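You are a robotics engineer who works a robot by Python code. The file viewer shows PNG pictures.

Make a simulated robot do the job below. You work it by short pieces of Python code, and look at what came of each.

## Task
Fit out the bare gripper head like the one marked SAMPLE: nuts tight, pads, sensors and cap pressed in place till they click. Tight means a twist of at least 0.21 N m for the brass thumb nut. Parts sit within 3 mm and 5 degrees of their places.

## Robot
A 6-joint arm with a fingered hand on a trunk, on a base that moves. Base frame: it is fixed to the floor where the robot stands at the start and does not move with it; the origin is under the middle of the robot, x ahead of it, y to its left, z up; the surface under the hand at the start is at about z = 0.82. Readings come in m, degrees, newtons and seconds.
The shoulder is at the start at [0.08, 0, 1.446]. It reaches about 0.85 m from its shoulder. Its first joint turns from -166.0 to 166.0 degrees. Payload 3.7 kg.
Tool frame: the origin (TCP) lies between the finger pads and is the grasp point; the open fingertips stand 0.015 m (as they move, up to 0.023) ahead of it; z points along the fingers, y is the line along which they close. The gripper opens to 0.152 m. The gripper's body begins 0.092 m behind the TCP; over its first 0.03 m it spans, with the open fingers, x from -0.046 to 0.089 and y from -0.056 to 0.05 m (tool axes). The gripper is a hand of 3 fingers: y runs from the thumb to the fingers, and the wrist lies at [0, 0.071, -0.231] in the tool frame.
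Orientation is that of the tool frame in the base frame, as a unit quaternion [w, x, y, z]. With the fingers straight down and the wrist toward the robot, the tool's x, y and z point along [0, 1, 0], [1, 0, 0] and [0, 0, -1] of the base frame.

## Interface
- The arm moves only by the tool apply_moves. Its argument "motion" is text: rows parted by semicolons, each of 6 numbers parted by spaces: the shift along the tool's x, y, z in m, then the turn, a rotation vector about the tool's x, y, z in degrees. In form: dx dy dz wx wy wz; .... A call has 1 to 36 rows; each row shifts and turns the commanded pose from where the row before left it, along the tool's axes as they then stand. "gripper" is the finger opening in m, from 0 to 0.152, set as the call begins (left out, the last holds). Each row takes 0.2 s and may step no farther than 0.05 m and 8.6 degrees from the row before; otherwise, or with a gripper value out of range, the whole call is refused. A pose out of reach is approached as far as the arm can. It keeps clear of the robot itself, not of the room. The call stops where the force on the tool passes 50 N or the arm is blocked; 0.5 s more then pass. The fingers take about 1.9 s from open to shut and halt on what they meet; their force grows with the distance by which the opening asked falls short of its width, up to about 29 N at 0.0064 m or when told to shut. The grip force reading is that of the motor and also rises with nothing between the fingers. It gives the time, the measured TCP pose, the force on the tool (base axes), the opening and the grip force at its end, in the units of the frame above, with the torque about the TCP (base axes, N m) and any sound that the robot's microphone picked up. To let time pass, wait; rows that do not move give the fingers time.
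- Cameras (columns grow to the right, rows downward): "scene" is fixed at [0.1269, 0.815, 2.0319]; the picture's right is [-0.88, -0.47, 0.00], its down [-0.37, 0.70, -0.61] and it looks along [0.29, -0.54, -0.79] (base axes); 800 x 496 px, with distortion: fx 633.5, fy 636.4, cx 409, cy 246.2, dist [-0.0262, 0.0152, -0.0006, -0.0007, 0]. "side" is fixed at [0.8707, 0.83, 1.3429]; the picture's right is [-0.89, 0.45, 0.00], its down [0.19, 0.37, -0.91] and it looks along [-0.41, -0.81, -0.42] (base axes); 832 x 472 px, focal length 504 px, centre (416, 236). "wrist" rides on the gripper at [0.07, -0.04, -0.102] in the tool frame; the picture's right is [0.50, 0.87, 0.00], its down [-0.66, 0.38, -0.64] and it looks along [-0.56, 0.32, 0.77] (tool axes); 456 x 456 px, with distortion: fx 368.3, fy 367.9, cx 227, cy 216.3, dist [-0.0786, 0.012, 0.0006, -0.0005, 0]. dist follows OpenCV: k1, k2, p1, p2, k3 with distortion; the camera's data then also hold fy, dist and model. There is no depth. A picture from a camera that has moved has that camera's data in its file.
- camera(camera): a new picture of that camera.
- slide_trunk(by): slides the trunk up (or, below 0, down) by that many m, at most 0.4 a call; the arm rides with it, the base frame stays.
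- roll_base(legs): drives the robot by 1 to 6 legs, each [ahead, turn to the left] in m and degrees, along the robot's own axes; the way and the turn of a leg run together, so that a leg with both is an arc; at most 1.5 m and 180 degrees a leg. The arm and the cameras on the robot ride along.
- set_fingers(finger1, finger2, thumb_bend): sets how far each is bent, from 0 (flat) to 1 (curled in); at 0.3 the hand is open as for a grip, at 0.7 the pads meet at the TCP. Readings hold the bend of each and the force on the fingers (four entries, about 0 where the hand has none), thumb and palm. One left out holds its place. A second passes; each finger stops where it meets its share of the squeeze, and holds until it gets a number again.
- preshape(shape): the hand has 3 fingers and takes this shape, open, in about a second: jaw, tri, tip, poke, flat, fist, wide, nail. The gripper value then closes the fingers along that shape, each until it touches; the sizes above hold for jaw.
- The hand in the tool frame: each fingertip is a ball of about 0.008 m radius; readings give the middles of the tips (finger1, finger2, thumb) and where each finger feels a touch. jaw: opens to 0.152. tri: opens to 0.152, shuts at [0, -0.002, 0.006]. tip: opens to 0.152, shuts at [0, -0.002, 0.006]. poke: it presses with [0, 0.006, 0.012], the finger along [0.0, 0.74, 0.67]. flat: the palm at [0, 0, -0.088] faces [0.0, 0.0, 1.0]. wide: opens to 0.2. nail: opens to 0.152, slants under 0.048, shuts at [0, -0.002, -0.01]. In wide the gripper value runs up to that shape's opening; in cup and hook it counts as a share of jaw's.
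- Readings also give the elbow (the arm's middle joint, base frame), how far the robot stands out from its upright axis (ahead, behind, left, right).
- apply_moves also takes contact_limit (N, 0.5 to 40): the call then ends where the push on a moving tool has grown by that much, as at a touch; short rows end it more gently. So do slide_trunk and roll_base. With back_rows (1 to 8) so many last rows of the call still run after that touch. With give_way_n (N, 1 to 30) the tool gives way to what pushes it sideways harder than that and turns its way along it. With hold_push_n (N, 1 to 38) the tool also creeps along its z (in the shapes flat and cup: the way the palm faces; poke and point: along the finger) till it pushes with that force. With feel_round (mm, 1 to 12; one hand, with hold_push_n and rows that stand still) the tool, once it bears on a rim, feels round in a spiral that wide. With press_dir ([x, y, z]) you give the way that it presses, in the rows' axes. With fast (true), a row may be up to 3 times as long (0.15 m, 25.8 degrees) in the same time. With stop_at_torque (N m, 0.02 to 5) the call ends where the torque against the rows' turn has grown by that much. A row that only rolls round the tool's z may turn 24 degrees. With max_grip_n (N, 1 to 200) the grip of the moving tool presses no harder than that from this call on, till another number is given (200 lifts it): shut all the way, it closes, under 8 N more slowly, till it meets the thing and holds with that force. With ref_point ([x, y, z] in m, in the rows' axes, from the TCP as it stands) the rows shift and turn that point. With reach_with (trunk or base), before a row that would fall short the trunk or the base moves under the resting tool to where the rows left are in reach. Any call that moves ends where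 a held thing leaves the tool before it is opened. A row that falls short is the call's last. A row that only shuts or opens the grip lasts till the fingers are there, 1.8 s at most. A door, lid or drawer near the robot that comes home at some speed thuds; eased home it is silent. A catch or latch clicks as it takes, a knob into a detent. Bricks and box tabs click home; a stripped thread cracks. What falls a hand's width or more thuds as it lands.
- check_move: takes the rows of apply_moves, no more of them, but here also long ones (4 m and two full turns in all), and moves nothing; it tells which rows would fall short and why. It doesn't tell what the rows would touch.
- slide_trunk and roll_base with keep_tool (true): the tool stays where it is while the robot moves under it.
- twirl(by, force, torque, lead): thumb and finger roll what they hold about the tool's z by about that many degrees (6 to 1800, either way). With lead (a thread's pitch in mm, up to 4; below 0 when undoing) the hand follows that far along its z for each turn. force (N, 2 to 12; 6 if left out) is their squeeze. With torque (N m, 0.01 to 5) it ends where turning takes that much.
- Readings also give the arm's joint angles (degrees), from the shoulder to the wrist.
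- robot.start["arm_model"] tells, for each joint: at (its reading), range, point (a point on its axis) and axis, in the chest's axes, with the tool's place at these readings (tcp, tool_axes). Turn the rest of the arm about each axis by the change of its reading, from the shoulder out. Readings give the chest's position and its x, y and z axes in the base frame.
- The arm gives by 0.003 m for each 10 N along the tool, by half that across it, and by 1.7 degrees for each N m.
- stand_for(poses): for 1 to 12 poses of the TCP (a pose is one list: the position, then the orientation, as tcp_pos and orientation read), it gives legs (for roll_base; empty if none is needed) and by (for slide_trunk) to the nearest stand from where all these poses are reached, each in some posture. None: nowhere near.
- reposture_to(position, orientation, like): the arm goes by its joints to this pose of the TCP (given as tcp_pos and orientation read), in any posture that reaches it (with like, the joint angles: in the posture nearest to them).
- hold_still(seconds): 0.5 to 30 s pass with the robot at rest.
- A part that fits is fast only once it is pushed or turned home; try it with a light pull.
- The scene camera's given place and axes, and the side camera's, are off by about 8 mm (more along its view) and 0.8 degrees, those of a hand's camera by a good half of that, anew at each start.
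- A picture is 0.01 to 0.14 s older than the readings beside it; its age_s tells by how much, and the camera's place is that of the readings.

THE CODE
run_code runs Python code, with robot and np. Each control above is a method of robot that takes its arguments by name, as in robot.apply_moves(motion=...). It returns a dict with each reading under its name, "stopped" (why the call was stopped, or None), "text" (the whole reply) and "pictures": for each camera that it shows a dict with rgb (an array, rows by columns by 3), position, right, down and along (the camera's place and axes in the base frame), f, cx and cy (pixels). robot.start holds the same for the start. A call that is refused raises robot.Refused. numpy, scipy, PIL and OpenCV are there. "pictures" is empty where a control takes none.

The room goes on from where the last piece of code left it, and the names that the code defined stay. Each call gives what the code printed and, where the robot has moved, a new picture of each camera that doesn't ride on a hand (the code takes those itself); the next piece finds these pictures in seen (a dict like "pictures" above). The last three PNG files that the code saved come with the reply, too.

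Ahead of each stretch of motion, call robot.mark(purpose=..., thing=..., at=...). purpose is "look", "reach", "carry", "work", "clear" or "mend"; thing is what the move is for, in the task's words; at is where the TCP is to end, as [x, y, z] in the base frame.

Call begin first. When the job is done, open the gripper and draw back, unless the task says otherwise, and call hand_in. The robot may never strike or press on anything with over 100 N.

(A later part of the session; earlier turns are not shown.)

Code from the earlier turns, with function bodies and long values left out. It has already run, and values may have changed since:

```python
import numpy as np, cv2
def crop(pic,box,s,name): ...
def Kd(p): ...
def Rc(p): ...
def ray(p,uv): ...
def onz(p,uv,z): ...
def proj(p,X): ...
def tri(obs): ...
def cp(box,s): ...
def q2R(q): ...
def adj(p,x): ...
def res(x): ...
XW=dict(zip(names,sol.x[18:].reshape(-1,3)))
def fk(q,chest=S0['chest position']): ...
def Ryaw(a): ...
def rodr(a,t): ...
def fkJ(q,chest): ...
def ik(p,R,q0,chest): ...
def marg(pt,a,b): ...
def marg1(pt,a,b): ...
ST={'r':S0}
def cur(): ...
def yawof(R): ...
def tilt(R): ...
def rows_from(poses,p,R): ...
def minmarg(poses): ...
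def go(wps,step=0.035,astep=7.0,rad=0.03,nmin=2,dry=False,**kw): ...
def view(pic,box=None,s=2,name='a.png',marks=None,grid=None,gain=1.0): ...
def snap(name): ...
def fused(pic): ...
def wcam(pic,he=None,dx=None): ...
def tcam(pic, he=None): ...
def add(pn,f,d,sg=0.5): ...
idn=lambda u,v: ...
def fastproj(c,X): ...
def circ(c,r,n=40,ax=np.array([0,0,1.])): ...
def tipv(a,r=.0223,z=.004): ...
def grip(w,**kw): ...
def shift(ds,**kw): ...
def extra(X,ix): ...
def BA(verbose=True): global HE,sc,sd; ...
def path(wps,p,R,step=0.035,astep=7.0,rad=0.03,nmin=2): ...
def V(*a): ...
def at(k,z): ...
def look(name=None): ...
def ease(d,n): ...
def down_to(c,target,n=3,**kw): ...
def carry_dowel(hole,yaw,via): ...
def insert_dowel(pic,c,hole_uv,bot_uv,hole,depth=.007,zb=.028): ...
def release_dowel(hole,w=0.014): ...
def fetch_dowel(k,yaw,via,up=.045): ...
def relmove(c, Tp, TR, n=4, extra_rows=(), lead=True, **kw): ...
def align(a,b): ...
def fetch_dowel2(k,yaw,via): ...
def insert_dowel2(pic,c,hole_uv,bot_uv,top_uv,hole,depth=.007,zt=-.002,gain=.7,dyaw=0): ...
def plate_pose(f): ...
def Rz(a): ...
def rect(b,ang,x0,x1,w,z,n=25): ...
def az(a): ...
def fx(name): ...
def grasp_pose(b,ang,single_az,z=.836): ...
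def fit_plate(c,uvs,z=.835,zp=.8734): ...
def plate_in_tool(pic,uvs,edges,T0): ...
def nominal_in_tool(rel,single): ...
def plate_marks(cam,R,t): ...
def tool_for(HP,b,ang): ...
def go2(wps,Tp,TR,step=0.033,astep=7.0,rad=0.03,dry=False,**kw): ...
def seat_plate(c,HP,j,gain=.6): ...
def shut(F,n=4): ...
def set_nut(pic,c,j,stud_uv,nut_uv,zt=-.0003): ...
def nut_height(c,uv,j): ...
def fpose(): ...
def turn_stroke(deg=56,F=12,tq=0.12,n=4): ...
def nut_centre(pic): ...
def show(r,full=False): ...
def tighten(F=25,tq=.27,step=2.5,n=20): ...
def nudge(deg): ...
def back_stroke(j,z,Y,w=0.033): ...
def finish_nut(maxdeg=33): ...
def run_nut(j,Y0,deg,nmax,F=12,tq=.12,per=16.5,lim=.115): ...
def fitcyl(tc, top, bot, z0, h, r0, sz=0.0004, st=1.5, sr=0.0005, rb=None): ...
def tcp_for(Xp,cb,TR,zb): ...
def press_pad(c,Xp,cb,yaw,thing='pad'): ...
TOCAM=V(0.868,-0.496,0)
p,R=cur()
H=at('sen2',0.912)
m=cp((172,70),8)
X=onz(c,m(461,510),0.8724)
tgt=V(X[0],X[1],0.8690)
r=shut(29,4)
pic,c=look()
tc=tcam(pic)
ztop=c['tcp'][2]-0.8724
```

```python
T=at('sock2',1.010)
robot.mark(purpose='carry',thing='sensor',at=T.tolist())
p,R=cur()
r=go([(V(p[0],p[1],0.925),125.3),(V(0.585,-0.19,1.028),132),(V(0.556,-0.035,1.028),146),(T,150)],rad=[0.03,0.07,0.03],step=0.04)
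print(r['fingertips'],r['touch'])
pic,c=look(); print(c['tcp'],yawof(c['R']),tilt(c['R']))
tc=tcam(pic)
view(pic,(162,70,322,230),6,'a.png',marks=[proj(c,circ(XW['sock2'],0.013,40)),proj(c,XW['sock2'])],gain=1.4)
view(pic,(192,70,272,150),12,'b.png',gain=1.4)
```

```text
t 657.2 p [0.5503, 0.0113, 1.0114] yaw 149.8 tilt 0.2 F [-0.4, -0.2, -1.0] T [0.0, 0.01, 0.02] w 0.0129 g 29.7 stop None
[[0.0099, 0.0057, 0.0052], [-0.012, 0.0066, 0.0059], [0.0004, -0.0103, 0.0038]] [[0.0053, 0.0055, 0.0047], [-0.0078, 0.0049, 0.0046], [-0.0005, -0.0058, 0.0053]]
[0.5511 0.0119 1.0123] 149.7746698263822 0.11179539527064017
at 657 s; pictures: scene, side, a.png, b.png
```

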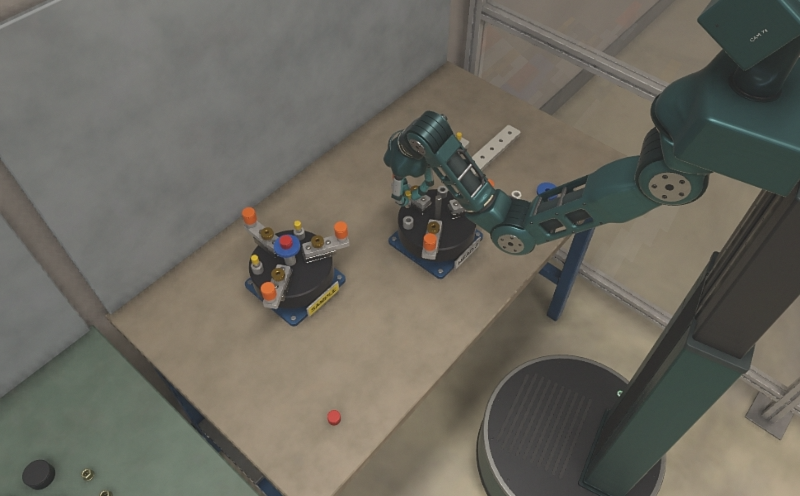

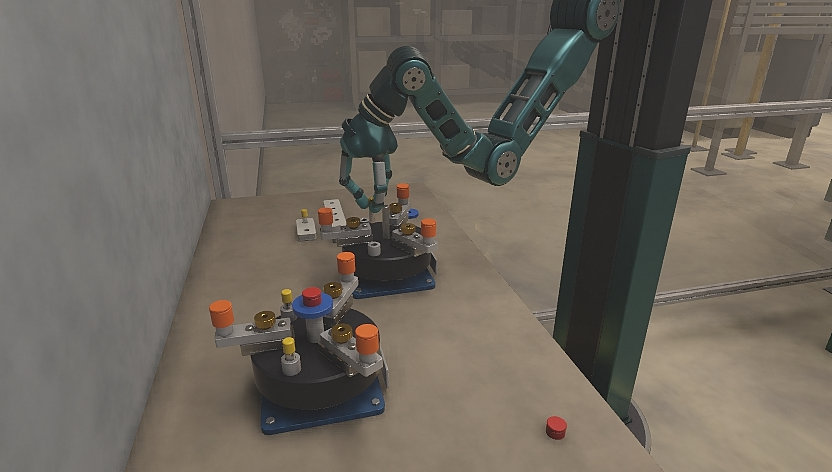

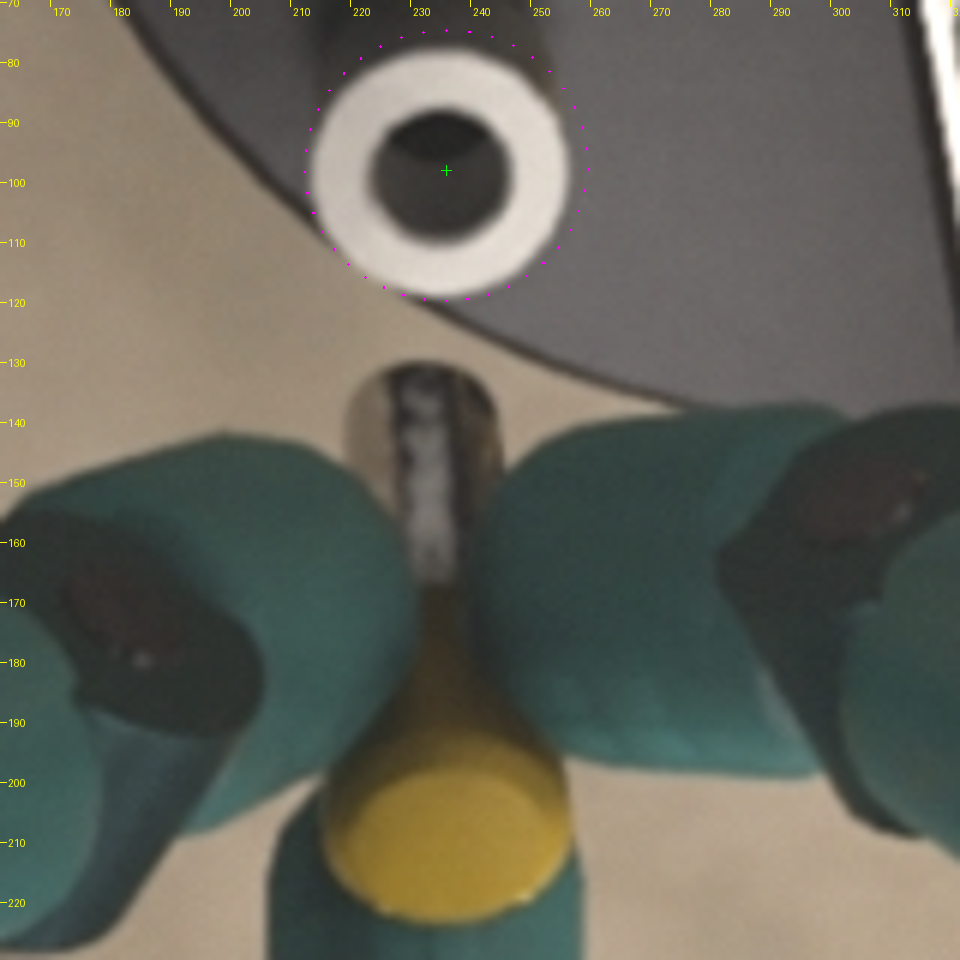

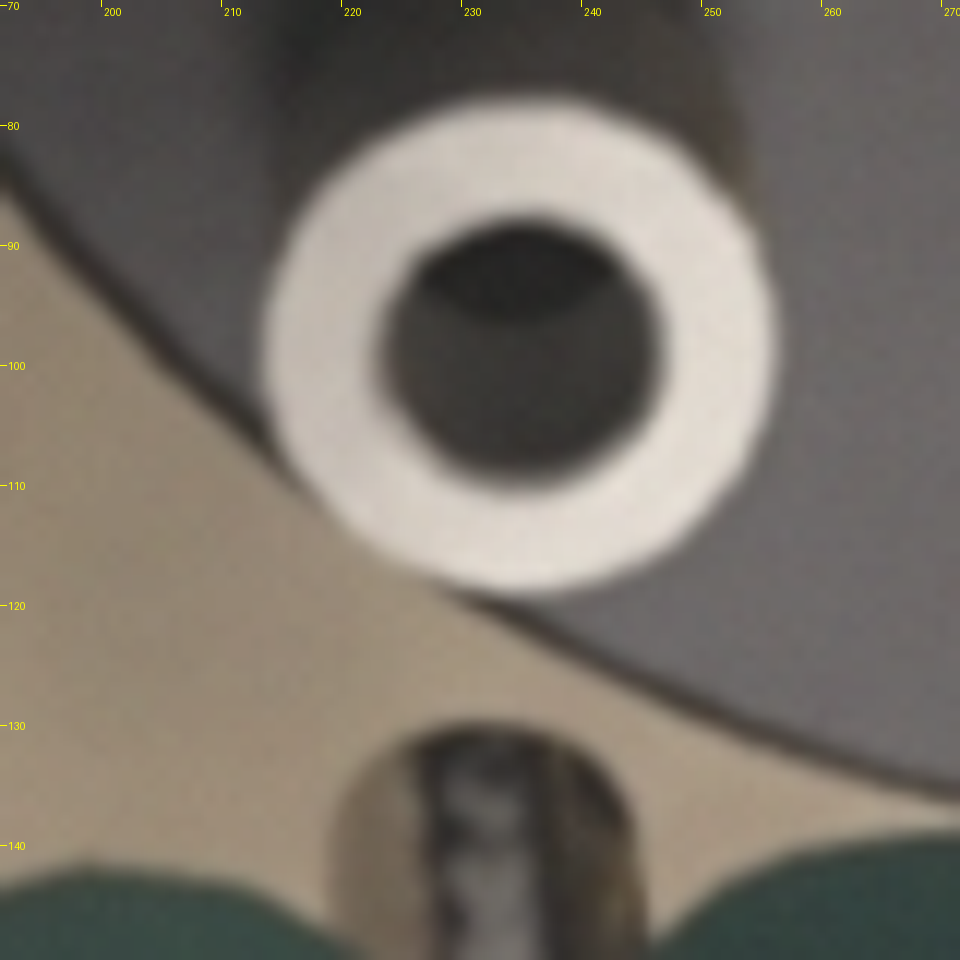

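```python
ma=cp((162,70),6); mb=cp((192,70),12)
Xs=onz(c,mb(521,352),0.9255); print(Xs,XW['sock2'])
print('hole d',np.linalg.norm(onz(c,mb(378,354),0.9255)-onz(c,mb(666,350),0.9255)))
def sens(tc,uvtop,uvedge,ztop,L=0.0457,bias=-0.0015,r=0.0058):
    a=onz(tc,uvtop,ztop+bias+0.0007)
    b=onz(tc,uvedge,ztop+bias+L-0.0005)-r*TOCAM
    ax=(b-a)/np.linalg.norm(b-a); b=b+ax*0.0005
    print('top',np.round(a*1e3,2),'bot',np.round(b*1e3,2),'tilt',np.round(np.degrees(ax[:2]),2),'at grip',np.round((a+ax*(0.005-a[2]))*1e3,2))
    return a,b,ax
sa,sb,sax=sens(tc,ma(447.5,830),mb(485,720),ztop)
s=fx('side'); Wb=c['tcp']+c['R']@sb; Wa=c['tcp']+c['R']@sa; uv=proj(s,Wb)[0]
view(s,(uv[0]-25,uv[1]-25,uv[0]+25,uv[1]+35),15,'b.png',marks=[proj(s,circ(Wb,0.0058,16)),proj(s,circ(Wa,0.0073,16)),proj(s,circ(Xs,0.0118,24))],gain=1.3)
s=fx('scene'); uv=proj(s,Wb)[0]
view(s,(uv[0]-25,uv[1]-25,uv[0]+25,uv[1]+35),15,'c.png',marks=[proj(s,circ(Wb,0.0058,16)),proj(s,circ(Wa,0.0073,16)),proj(s,circ(Xs,0.0118,24))],gain=1.3)
```

```text
[0.5491 0.0126 0.9255] [0.5485 0.0121 0.9255]
hole d 0.01324845213284889
top [-1.92  2.62 -6.19] bot [-0.41  0.27 38.81] tilt [ 1.92 -2.98] at grip [-1.55  2.04  4.98]
at 657 s; pictures: b.png, c.png
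```

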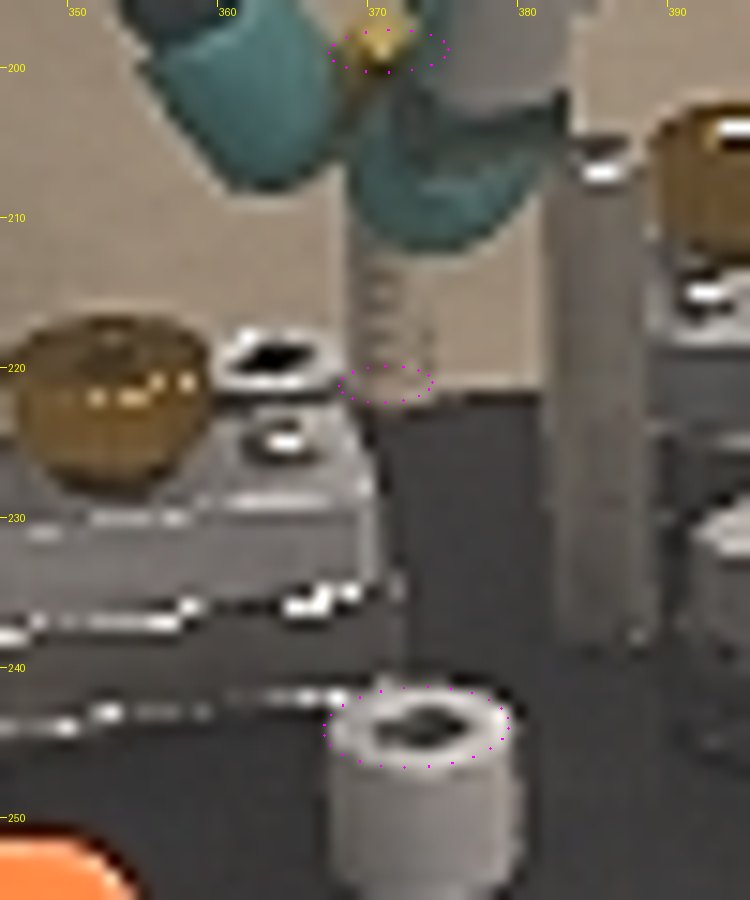

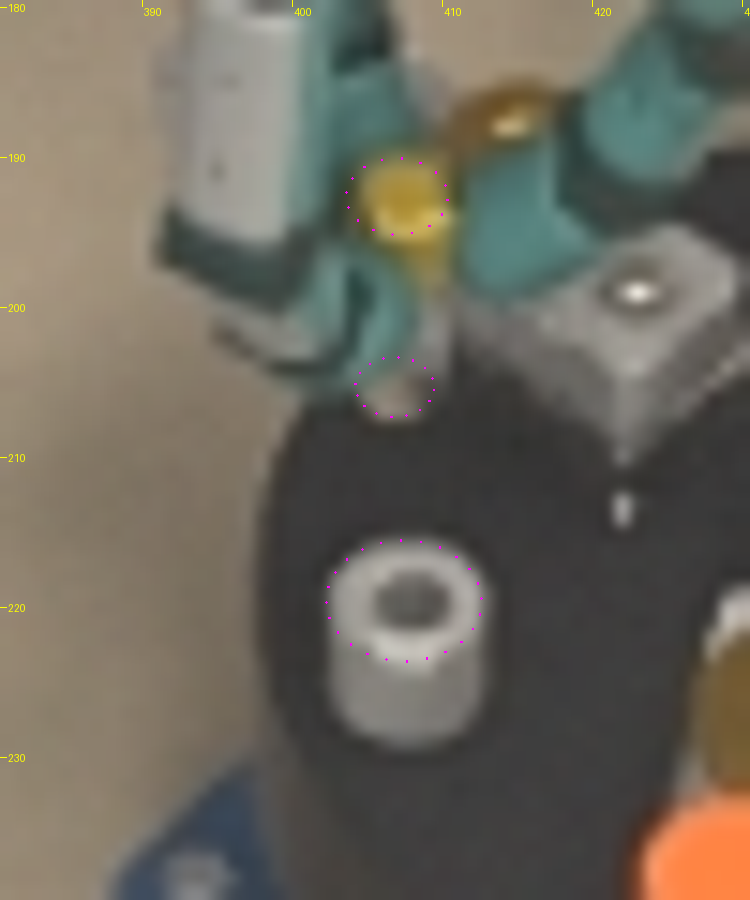

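```python
sb2=sb+V(0.0002,-0.0001,0.0005)
axu=V(np.radians(1.8),np.radians(-2.7),1); axu/=np.linalg.norm(axu)
def upright(yaw,ax):
    R0=Ryaw(yaw); return align(R0@ax,V(0,0,-1)).as_matrix()@R0
TR=upright(150,axu); T=V(Xs[0],Xs[1],0.9255+0.004)-TR@sb2; print(T,minmarg([(T,TR),(T-V(0,0,0.03),TR)]))
robot.mark(purpose='carry',thing='sensor',at=T.tolist())
relmove(c,T,TR,4)
pic,c=look(); tc=tcam(pic); Wb=c['tcp']+c['R']@sb2; print('tip',Wb,'sock',Xs,'axis',c['R']@axu)
view(pic,(192,95,272,175),12,'a.png',marks=[proj(c,circ(Xs,0.0118,40)),proj(c,circ(Xs,0.0066,30)),proj(tc,circ(sb2,0.0058,20,axu))],gain=1.4)
```

```text
[0.5501 0.0103 0.9687] [15, 20]
t 658.4 p [0.5496, 0.0093, 0.9689] yaw 150.3 tilt 3.4 F [-0.3, 0.2, 0.5] T [-0.01, 0.01, 0.01] w 0.0129 g 20.2 stop None
tip [0.5481 0.0121 0.9296] sock [0.5491 0.0126 0.9255] axis [-0.0036  0.0026 -1.    ]
at 658 s; pictures: scene, side, a.png
```

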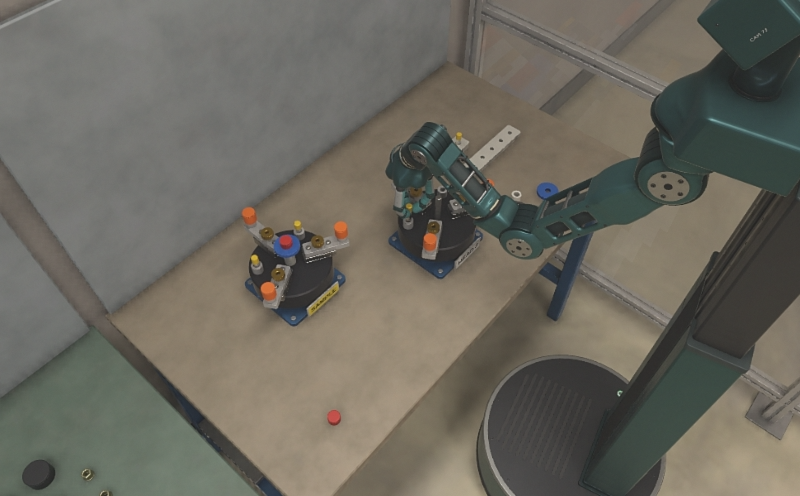

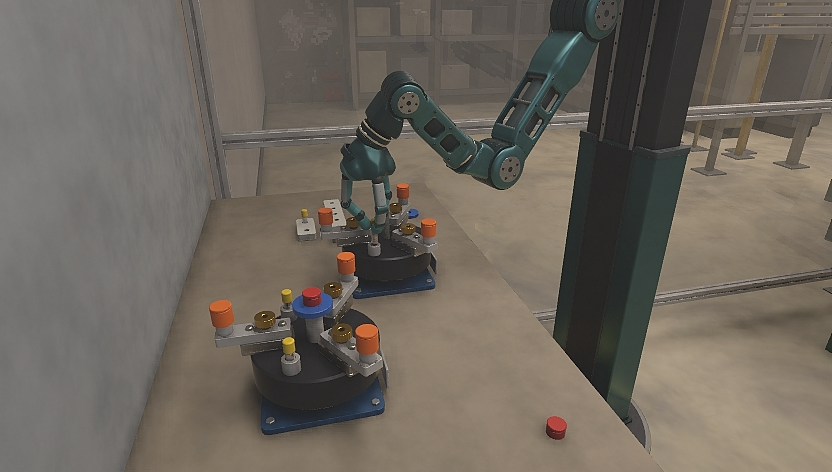

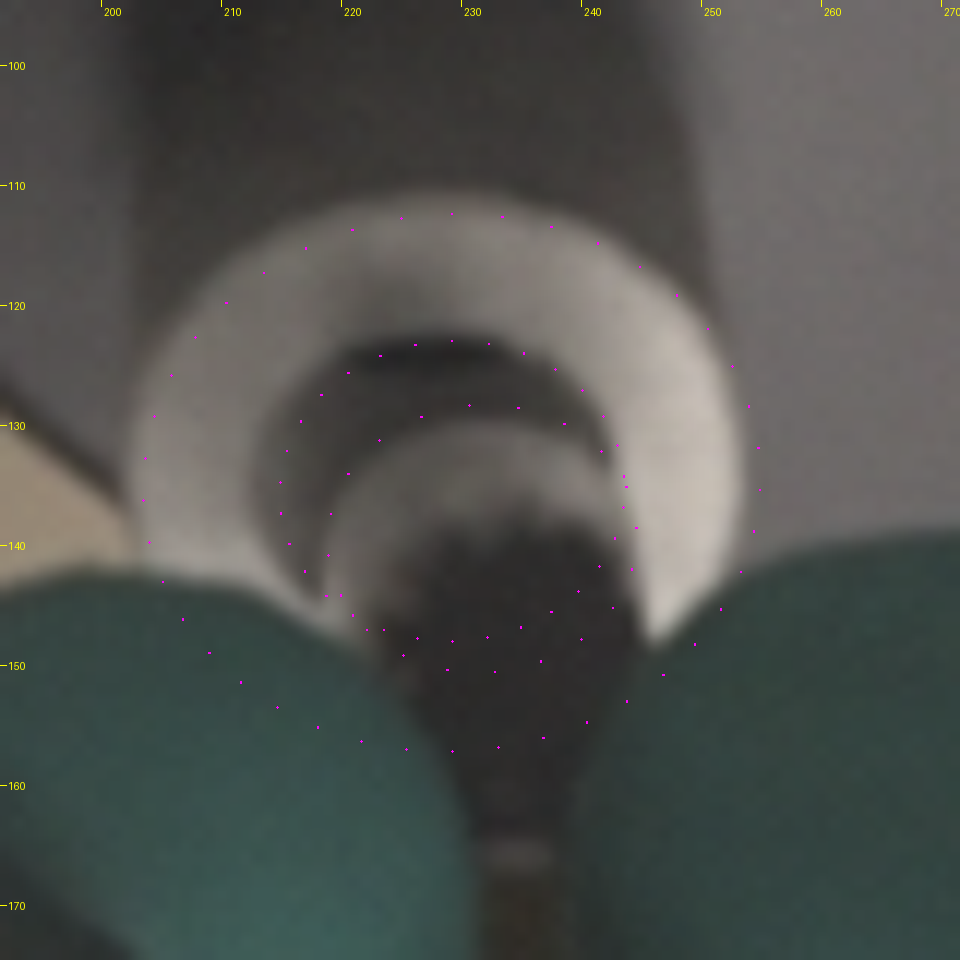

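```python
Xs2=onz(c,proj(c,Xs)[0]+V(-1.25,-1.1,0)[:2],0.9255); print(Xs2)
sa,sb,sax=sens(tc,ma(447.5,830),cp((192,95),12)(483,420),ztop,L=0.0462)
Wb=c['tcp']+c['R']@sb; e=Xs2-Wb; print('e',e)
robot.mark(purpose='work',thing='sensor',at=[c['tcp'][0]+e[0],c['tcp'][1]+e[1],0.947])
r=shift([V(e[0],e[1],-0.0007),V(0,0,-0.0023)]+[V(0,0,-0.003)]*5,contact_limit=5)
pic,c=look(); Wb=c['tcp']+c['R']@sb; print(c['tcp'],'tip',Wb)
view(pic,(172,105,292,225),8,'a.png',gain=1.4)
```

```text
[0.5497 0.012  0.9255]
top [-1.92  2.62 -6.19] bot [-0.67  0.34 39.31] tilt [ 1.58 -2.86] at grip [-1.62  2.06  4.98]
e [ 0.0015 -0.0006 -0.0041]
t 660.3 p [0.5506, 0.0099, 0.95] yaw 150.2 tilt 3.4 F [-0.6, -0.9, 0.2] T [-0.04, 0.02, 0.02] w 0.0121 g 20.4 stop None
[0.5509 0.0099 0.951 ] tip [0.5498 0.0127 0.9118]
at 660 s; pictures: scene, side, a.png
```

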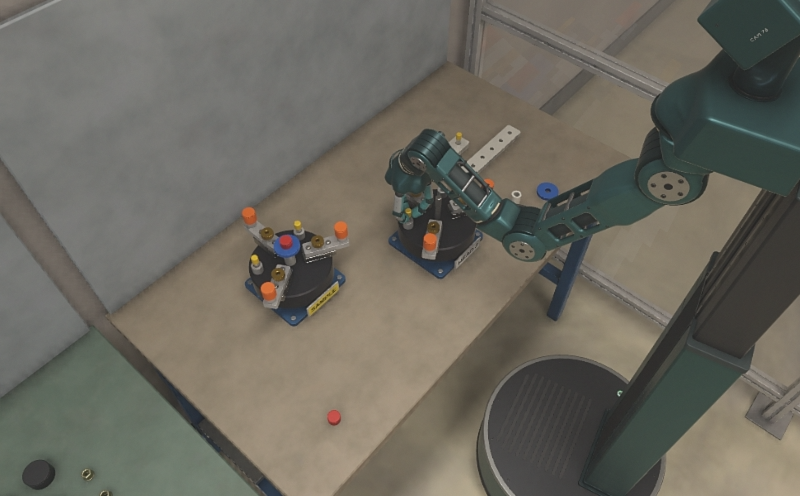

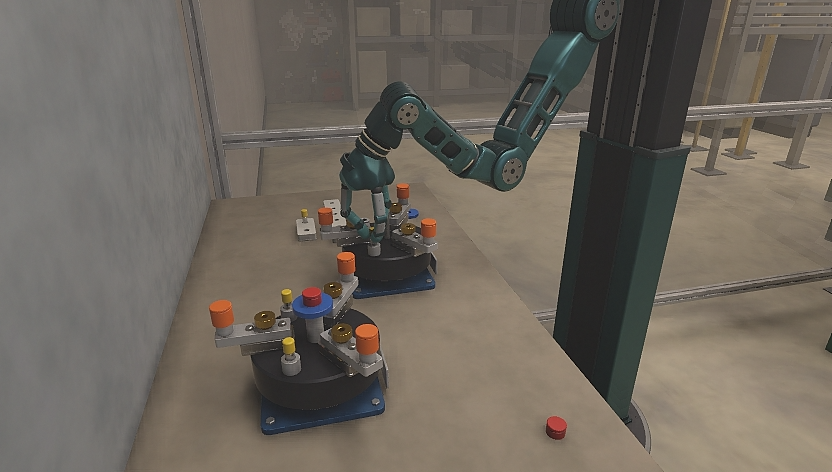

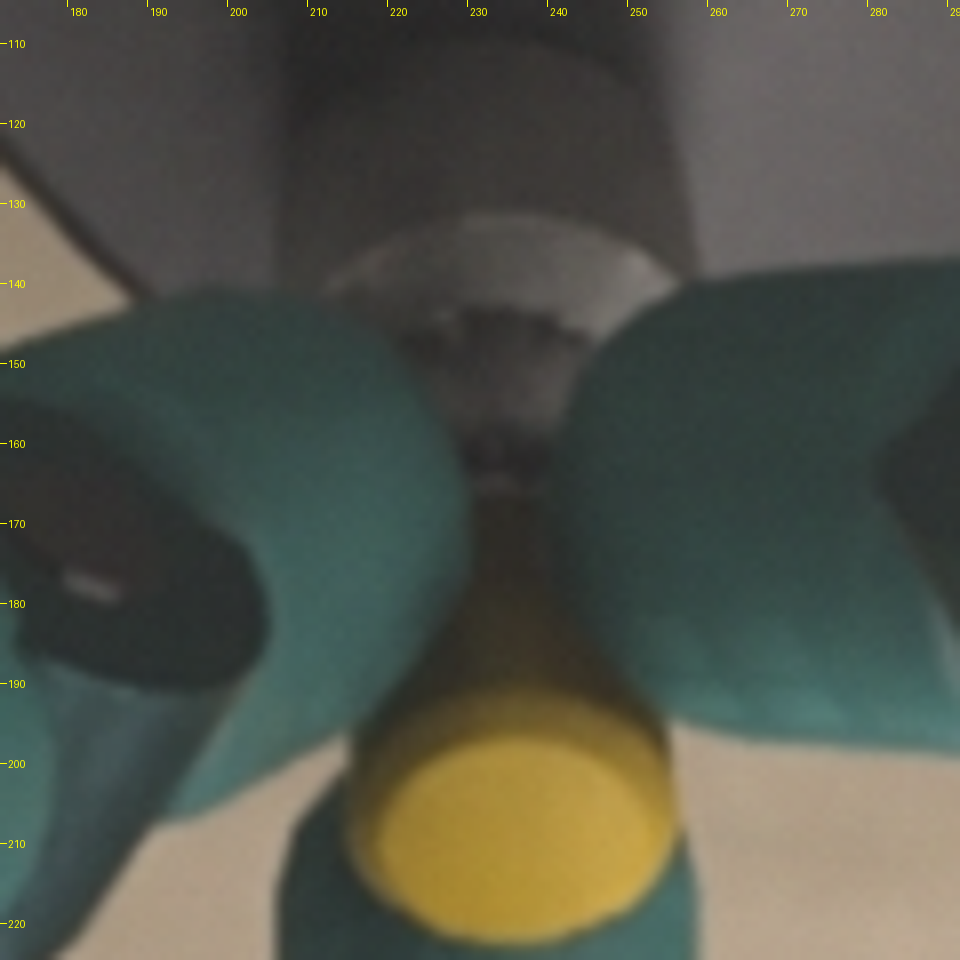

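```python
z1=c['tcp'][2]; d=0.0125
r=shift([V(0,-0.0003,-d/4)]+[V(0,0,-d/4)]*3,contact_limit=25); z2=fpose()['tcp'][2]; print(z2,z2-(z1-d))
pic,c=look()
view(pic,(172,105,292,225),8,'a.png',gain=1.4)
```

```text
t 661.6 p [0.5502, 0.0088, 0.9437] yaw 150.2 tilt 3.2 F [-1.6, 0.3, 13.4] T [0.02, 0.0, -0.02] w 0.0129 g 28.8 stop None
    {'heard': 'snap'}
0.9440471076449239 0.005540401182193011
at 662 s; pictures: scene, side, a.png
```

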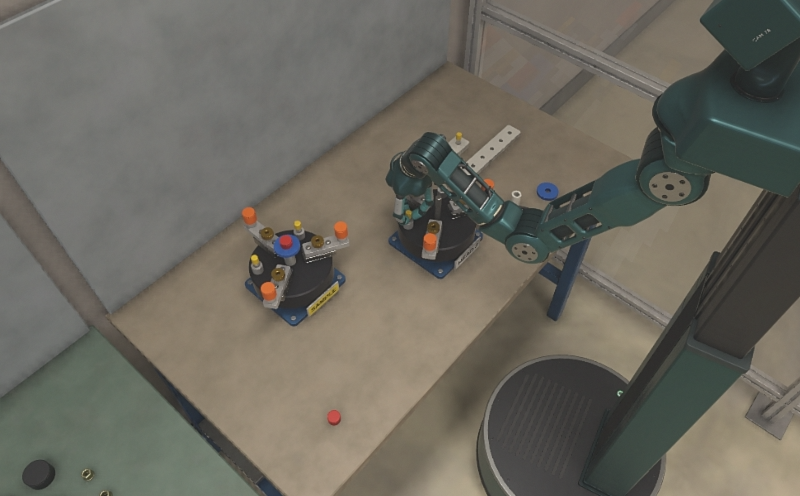

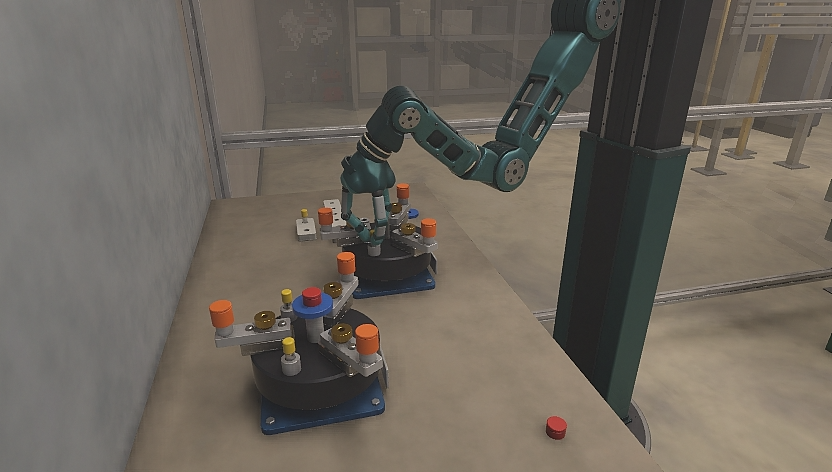

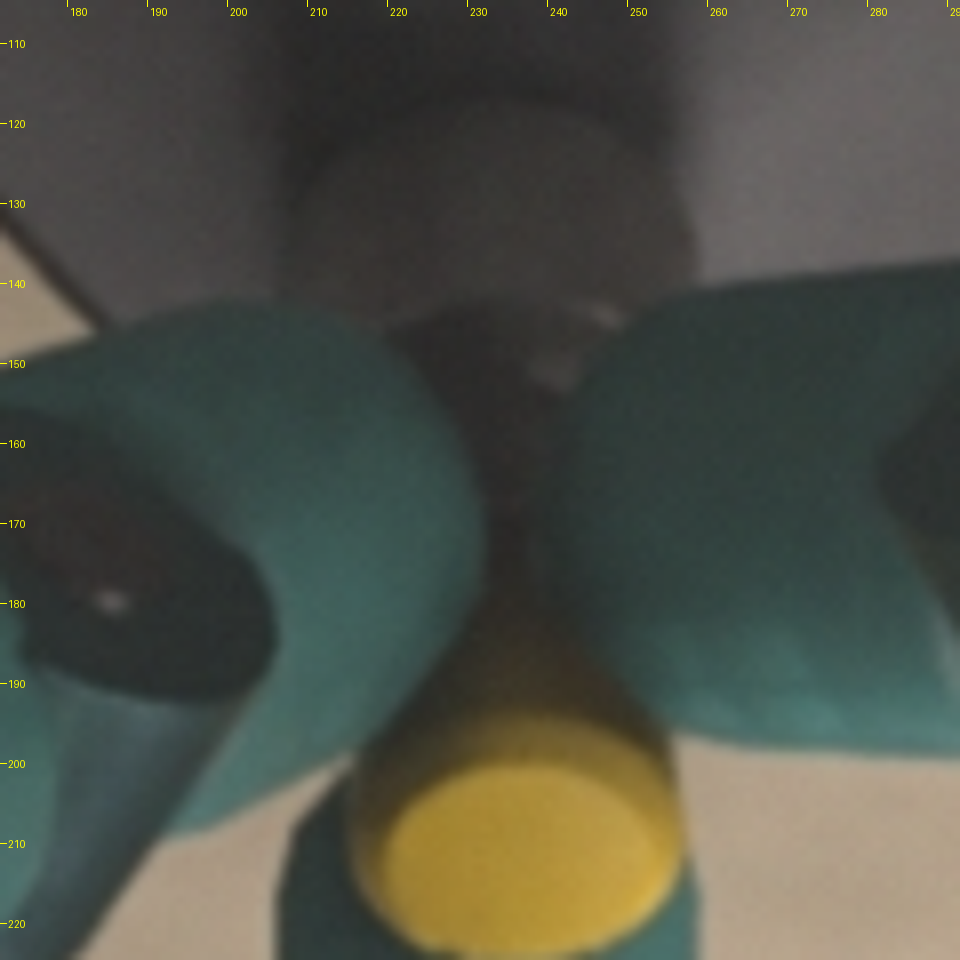

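```python
p,R=cur()
robot.mark(purpose='work',thing='sensor',at=[p[0],p[1],p[2]+0.002])
r=shift([V(0,0,0.0036),V(0,0,0.0036),V(0,0,0.0022)]); print(fpose()['tcp'])
```

```text
t 662.7 p [0.5498, 0.0092, 0.9459] yaw 150.1 tilt 3.3 F [0.2, -0.5, -3.5] T [-0.03, -0.05, -0.03] w 0.0123 g 28.8 stop None
[0.5498 0.0094 0.9462]
at 663 s; pictures: scene, side
```

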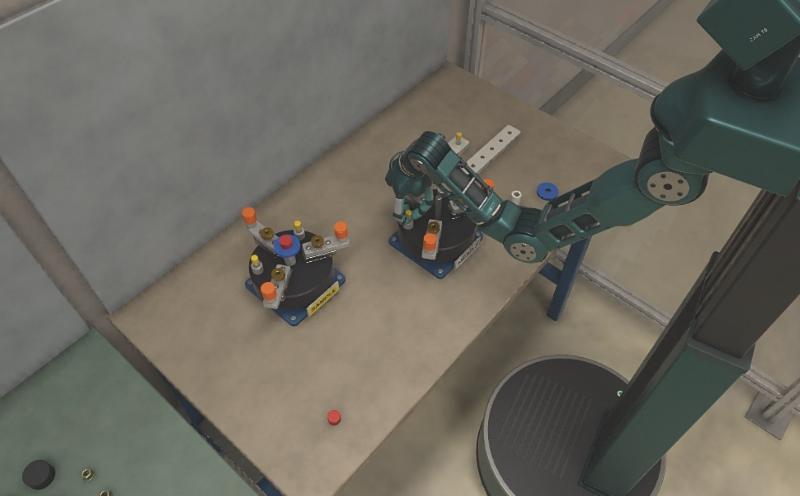

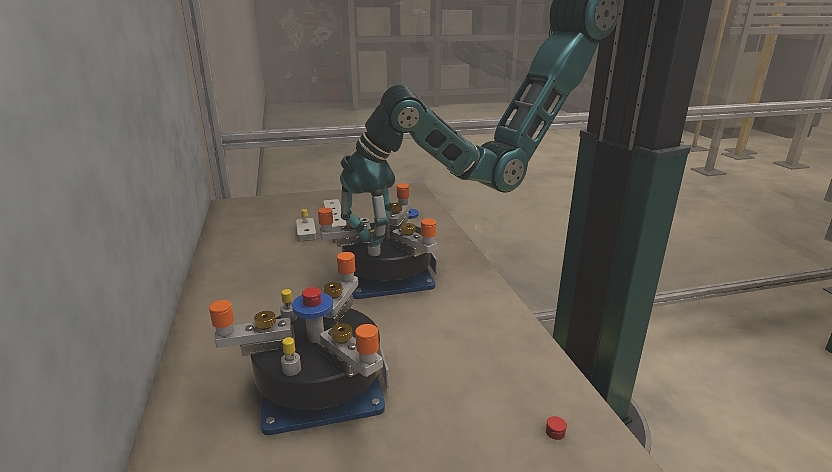

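```python
p,R=cur()
robot.mark(purpose='clear',thing='sensor',at=[p[0],p[1],1.015])
grip(0.030)
p,R=cur()
H=at('sen1',0.910)+V(0.001,0,0)
robot.mark(purpose='reach',thing='sensor',at=H.tolist())
go([(V(p[0],p[1],1.02),150),(V(0.57,-0.17,1.015),135),(V(H[0]-0.004,H[1]+0.02,0.95),128),(H,127)],rad=[0.025,0.07,0.04],step=0.04)
pic,c=look(); print(c['tcp'],yawof(c['R']))
view(pic,(172,70,292,190),8,'a.png',marks=[proj(c,circ(XW['sen1'],0.0073)),proj(c,XW['sen1']),proj(c,circ(at('sen1',0.8365),0.006))],gain=1.5)
```

```text
t 664.1 p [0.5504, 0.0084, 0.9464] yaw 150.1 tilt 3.5 F [-0.1, -0.6, -1.3] T [-0.03, 0.0, 0.02] w 0.0287 g 0.1 stop None
t 667.5 p [0.5925, -0.3521, 0.9115] yaw 127.2 tilt 0.3 F [0.5, 0.2, 0.2] T [-0.01, -0.02, -0.02] w 0.0298 g 0.1 stop None
[ 0.5929 -0.3517  0.9119] 127.17445880229074
at 668 s; pictures: scene, side, a.png
```

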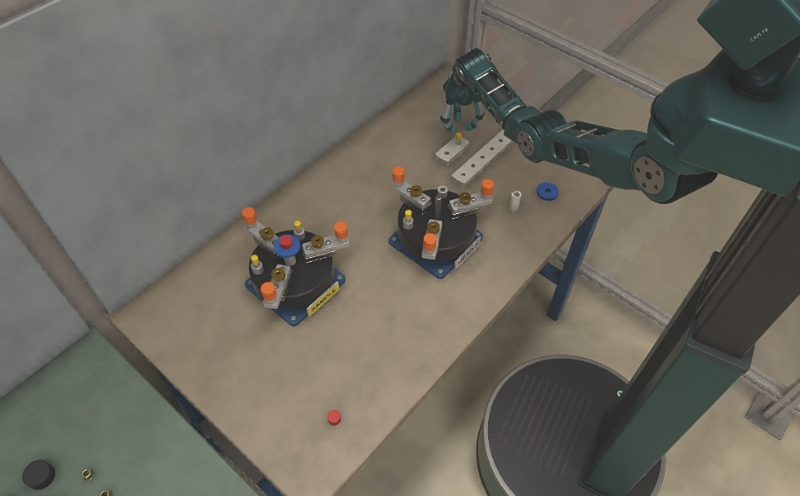

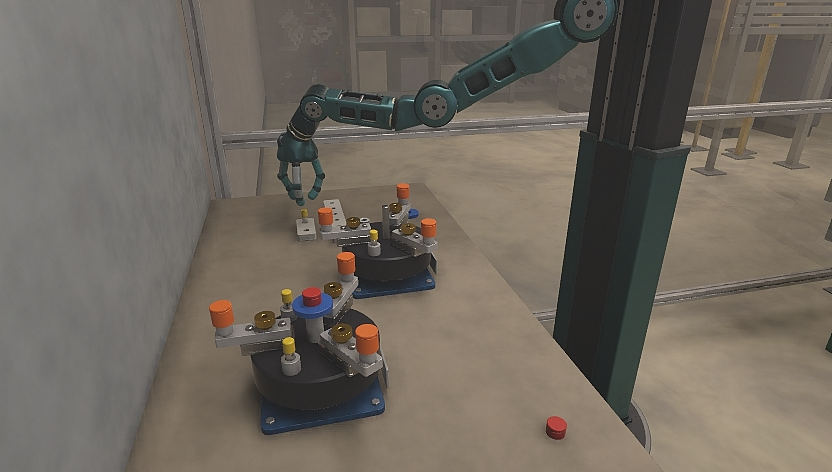

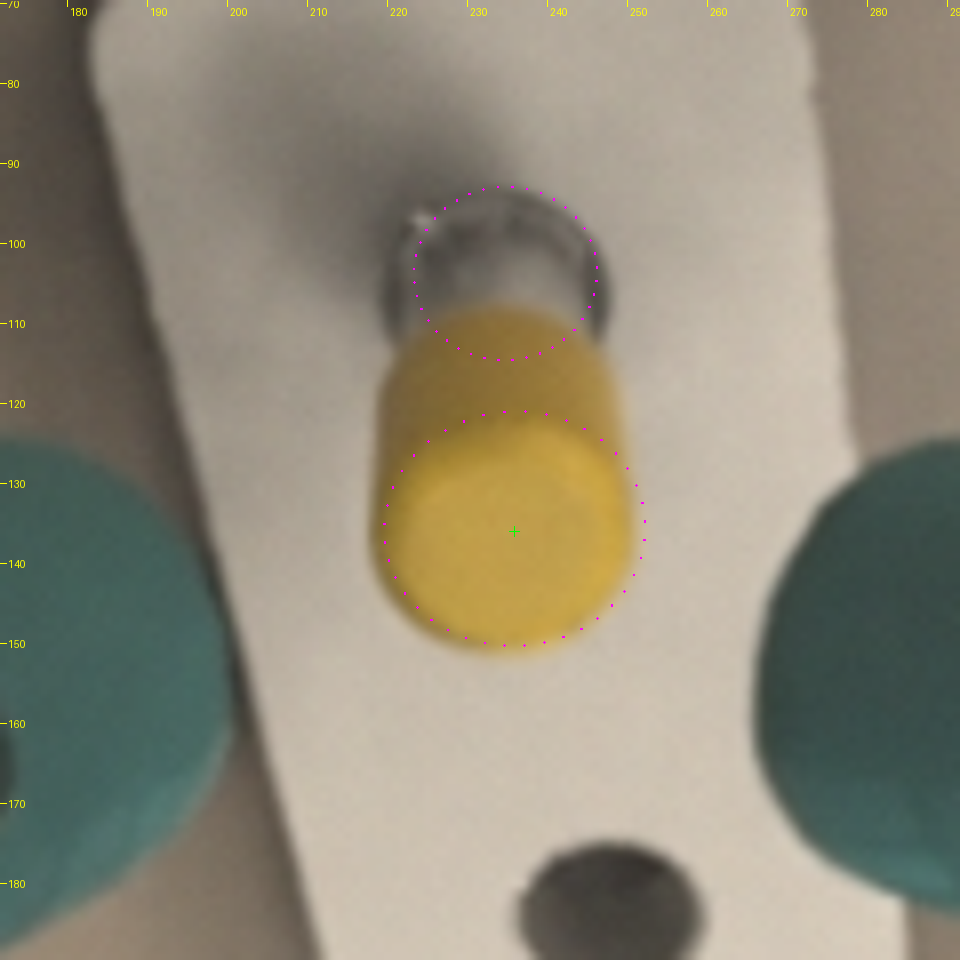

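```python
m=cp((172,70),8)
X=onz(c,m(502,540),0.8724); print(X)
tgt=V(X[0],X[1],0.8692)-c['R']@V(-0.0007,0.0009,0)
robot.mark(purpose='reach',thing='sensor',at=tgt.tolist())
down_to(c,tgt,4)
r=shut(29,4); print(r['touch']); assert r['finger_force']>15 and 0.009<r['width']<0.017
pg,cg=look(); print(cg['tcp']); ztop=cg['tcp'][2]-0.8724
T=at('sock1',1.008)
robot.mark(purpose='carry',thing='sensor',at=T.tolist())
p,R=cur()
r=go([(V(p[0],p[1],0.925),127.2),(V(0.545,-0.20,1.01),134),(T,138)],rad=[0.03,0.06],step=0.04)
print(r['fingertips'],r['touch'])
pic,c=look(); print(c['tcp'],yawof(c['R']),tilt(c['R']))
tc=tcam(pic)
view(pic,(162,70,322,230),6,'a.png',marks=[proj(c,circ(XW['sock1'],0.012,40)),proj(c,XW['sock1'])],gain=1.4)
view(pic,(192,70,272,150),12,'b.png',gain=1.4)
```

```text
[ 0.5913 -0.3523  0.8724]
t 668.9 p [0.5898, -0.3525, 0.8703] yaw 127.2 tilt 0.4 F [0.2, 0.0, 0.0] T [0.05, 0.0, 0.03] w 0.0298 g 0.0 stop None
t 670.8 p [0.59, -0.3526, 0.8703] yaw 127.2 tilt 0.4 F [0.6, 0.1, 0.1] T [0.01, -0.02, 0.01] w 0.0116 g 28.8 stop None
[[0.0109, 0.0073, 0.0056], [-0.0097, 0.0062, 0.0048], [0.0003, -0.0132, 0.0046]] [27.2, 25.4, 0.1, 0.0, 28.3, 0.0]
[[0.0088, 0.0037, 0.0049], [-0.0053, 0.003, 0.0061], [0.0011, -0.0074, 0.0052]]
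[ 0.5903 -0.3529  0.8699]
t 673.6 p [0.5221, -0.1084, 1.0086] yaw 137.6 tilt 0.4 F [0.1, -0.3, -0.5] T [-0.03, -0.04, 0.0] w 0.0119 g 20.6 stop None
[[0.0119, 0.0063, 0.0054], [-0.0097, 0.0062, 0.0048], [0.0003, -0.0132, 0.0046]] [[0.0079, 0.0037, 0.0051], [-0.0046, 0.0021, 0.0045], [0.0012, -0.0077, 0.0047]]
[ 0.5222 -0.1082  1.0082] 137.56017096112262 0.3057808202037378
at 674 s; pictures: scene, side, a.png, b.png
```

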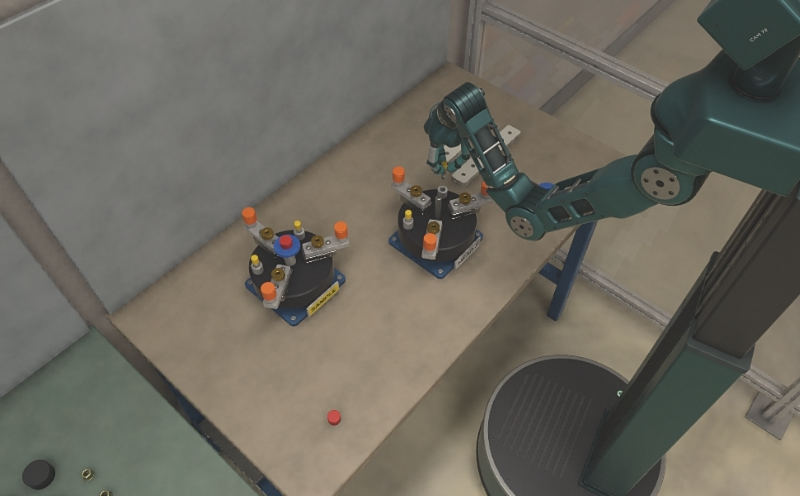

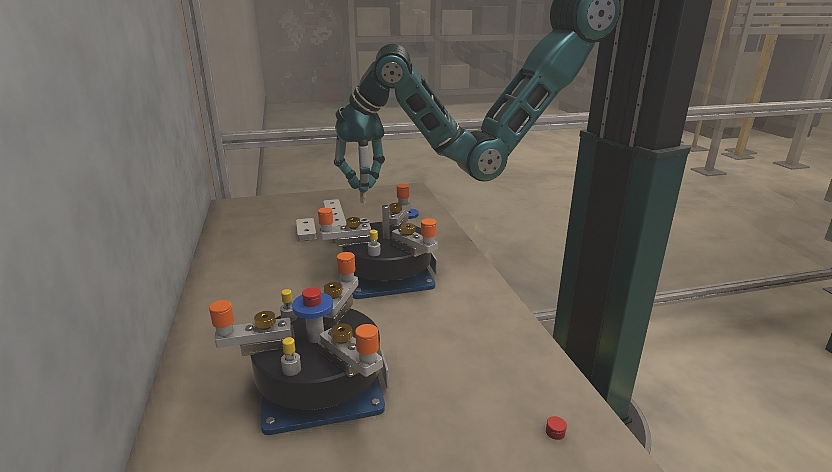

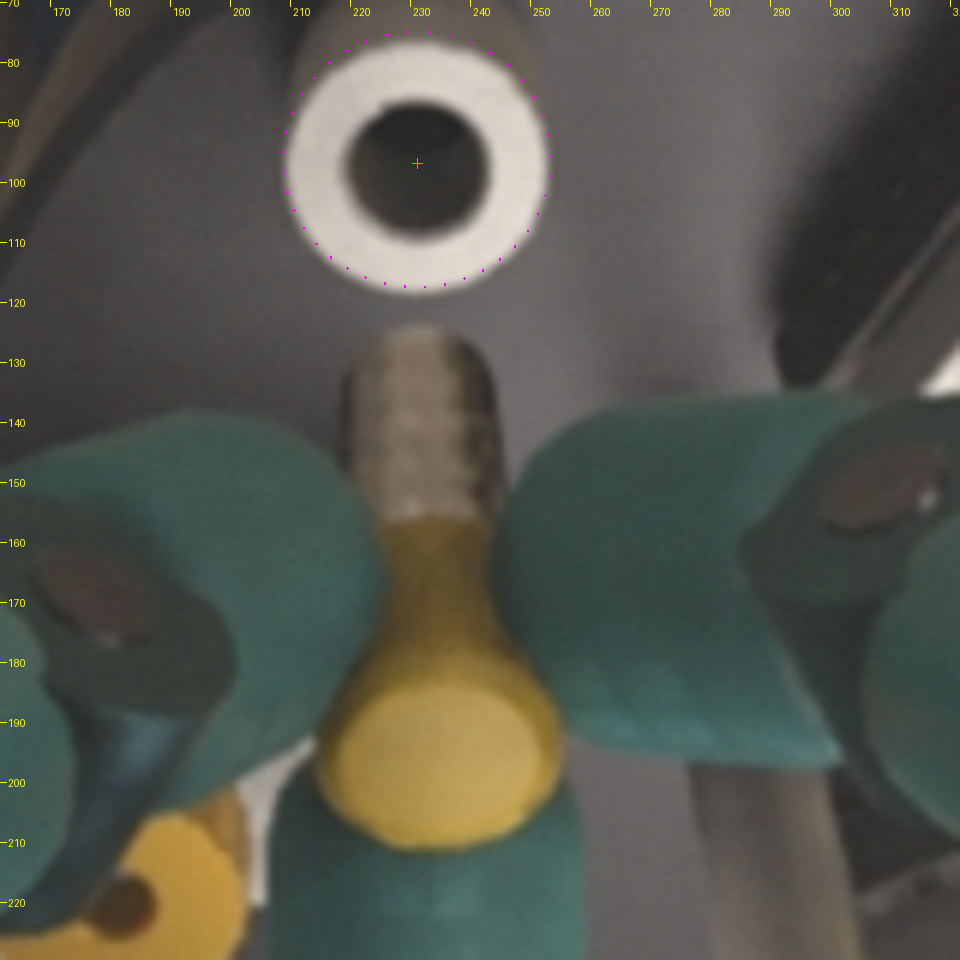

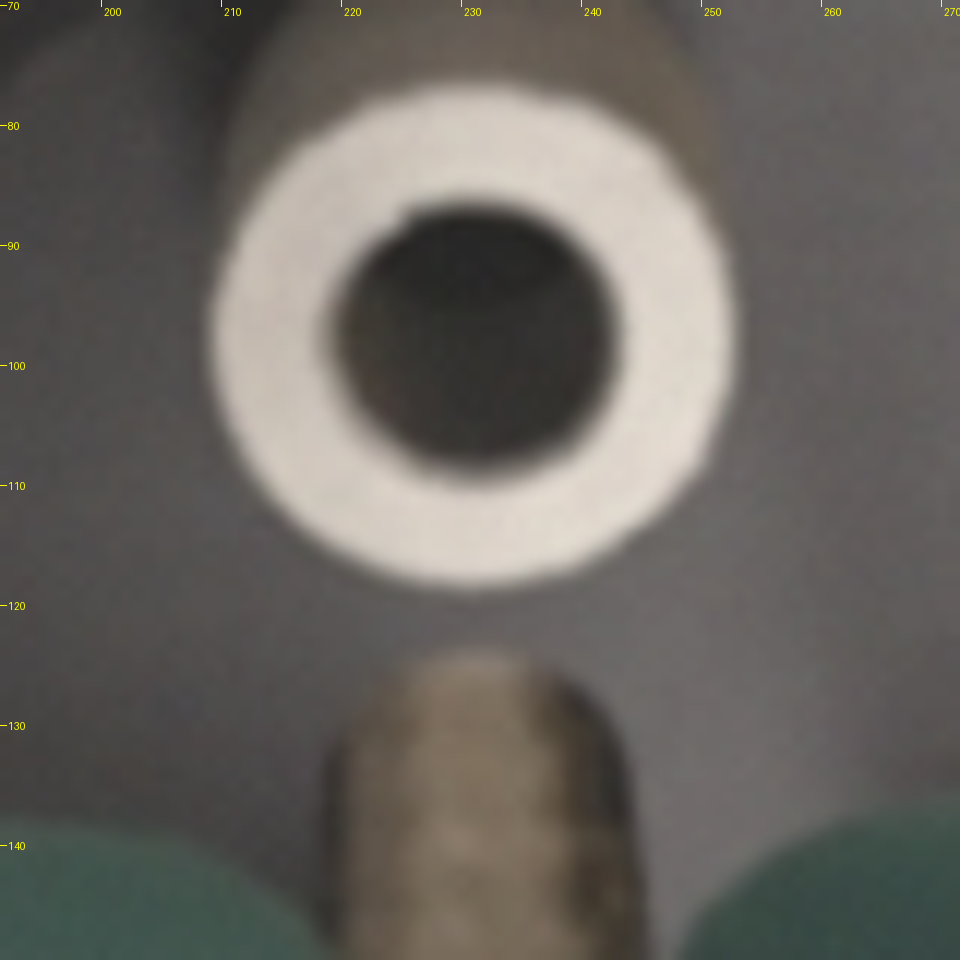

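```python
Xs=onz(c,mb(473,339),0.9255); print(Xs,XW['sock1'])
sa,sb,sax=sens(tc,ma(440.5,757),mb(476,647),ztop,L=0.0462)
TR=upright(138,sax); T=V(Xs[0],Xs[1],0.9255+0.004)-TR@sb; print(T,minmarg([(T,TR),(T-V(0,0,0.03),TR)]))
robot.mark(purpose='carry',thing='sensor',at=T.tolist())
relmove(c,T,TR,4)
pic,c=look(); tc=tcam(pic); Wb=c['tcp']+c['R']@sb; print('tip',Wb,'sock',Xs,'axis',c['R']@sax)
view(pic,(192,95,272,175),12,'a.png',marks=[proj(c,circ(Xs,0.0119,40)),proj(c,circ(Xs,0.0066,30)),proj(tc,circ(sb,0.0058,20,sax))],gain=1.4)
```

```text
[ 0.522  -0.1094  0.9255] [ 0.5218 -0.1099  0.9256]
top [ 0.68  0.62 -3.26] bot [ 0.47 -0.6  42.24] tilt [-0.26 -1.54] at grip [0.64 0.4  5.  ]
[ 0.5229 -0.1092  0.9717] [14, 16]
t 674.9 p [0.523, -0.1103, 0.9696] yaw 138.0 tilt 1.6 F [0.0, -0.1, -0.2] T [0.02, 0.0, -0.04] w 0.0119 g 19.8 stop None
tip [ 0.5221 -0.1108  0.9275] sock [ 0.522  -0.1094  0.9255] axis [-0.0015 -0.001  -1.    ]
at 675 s; pictures: scene, side, a.png
```

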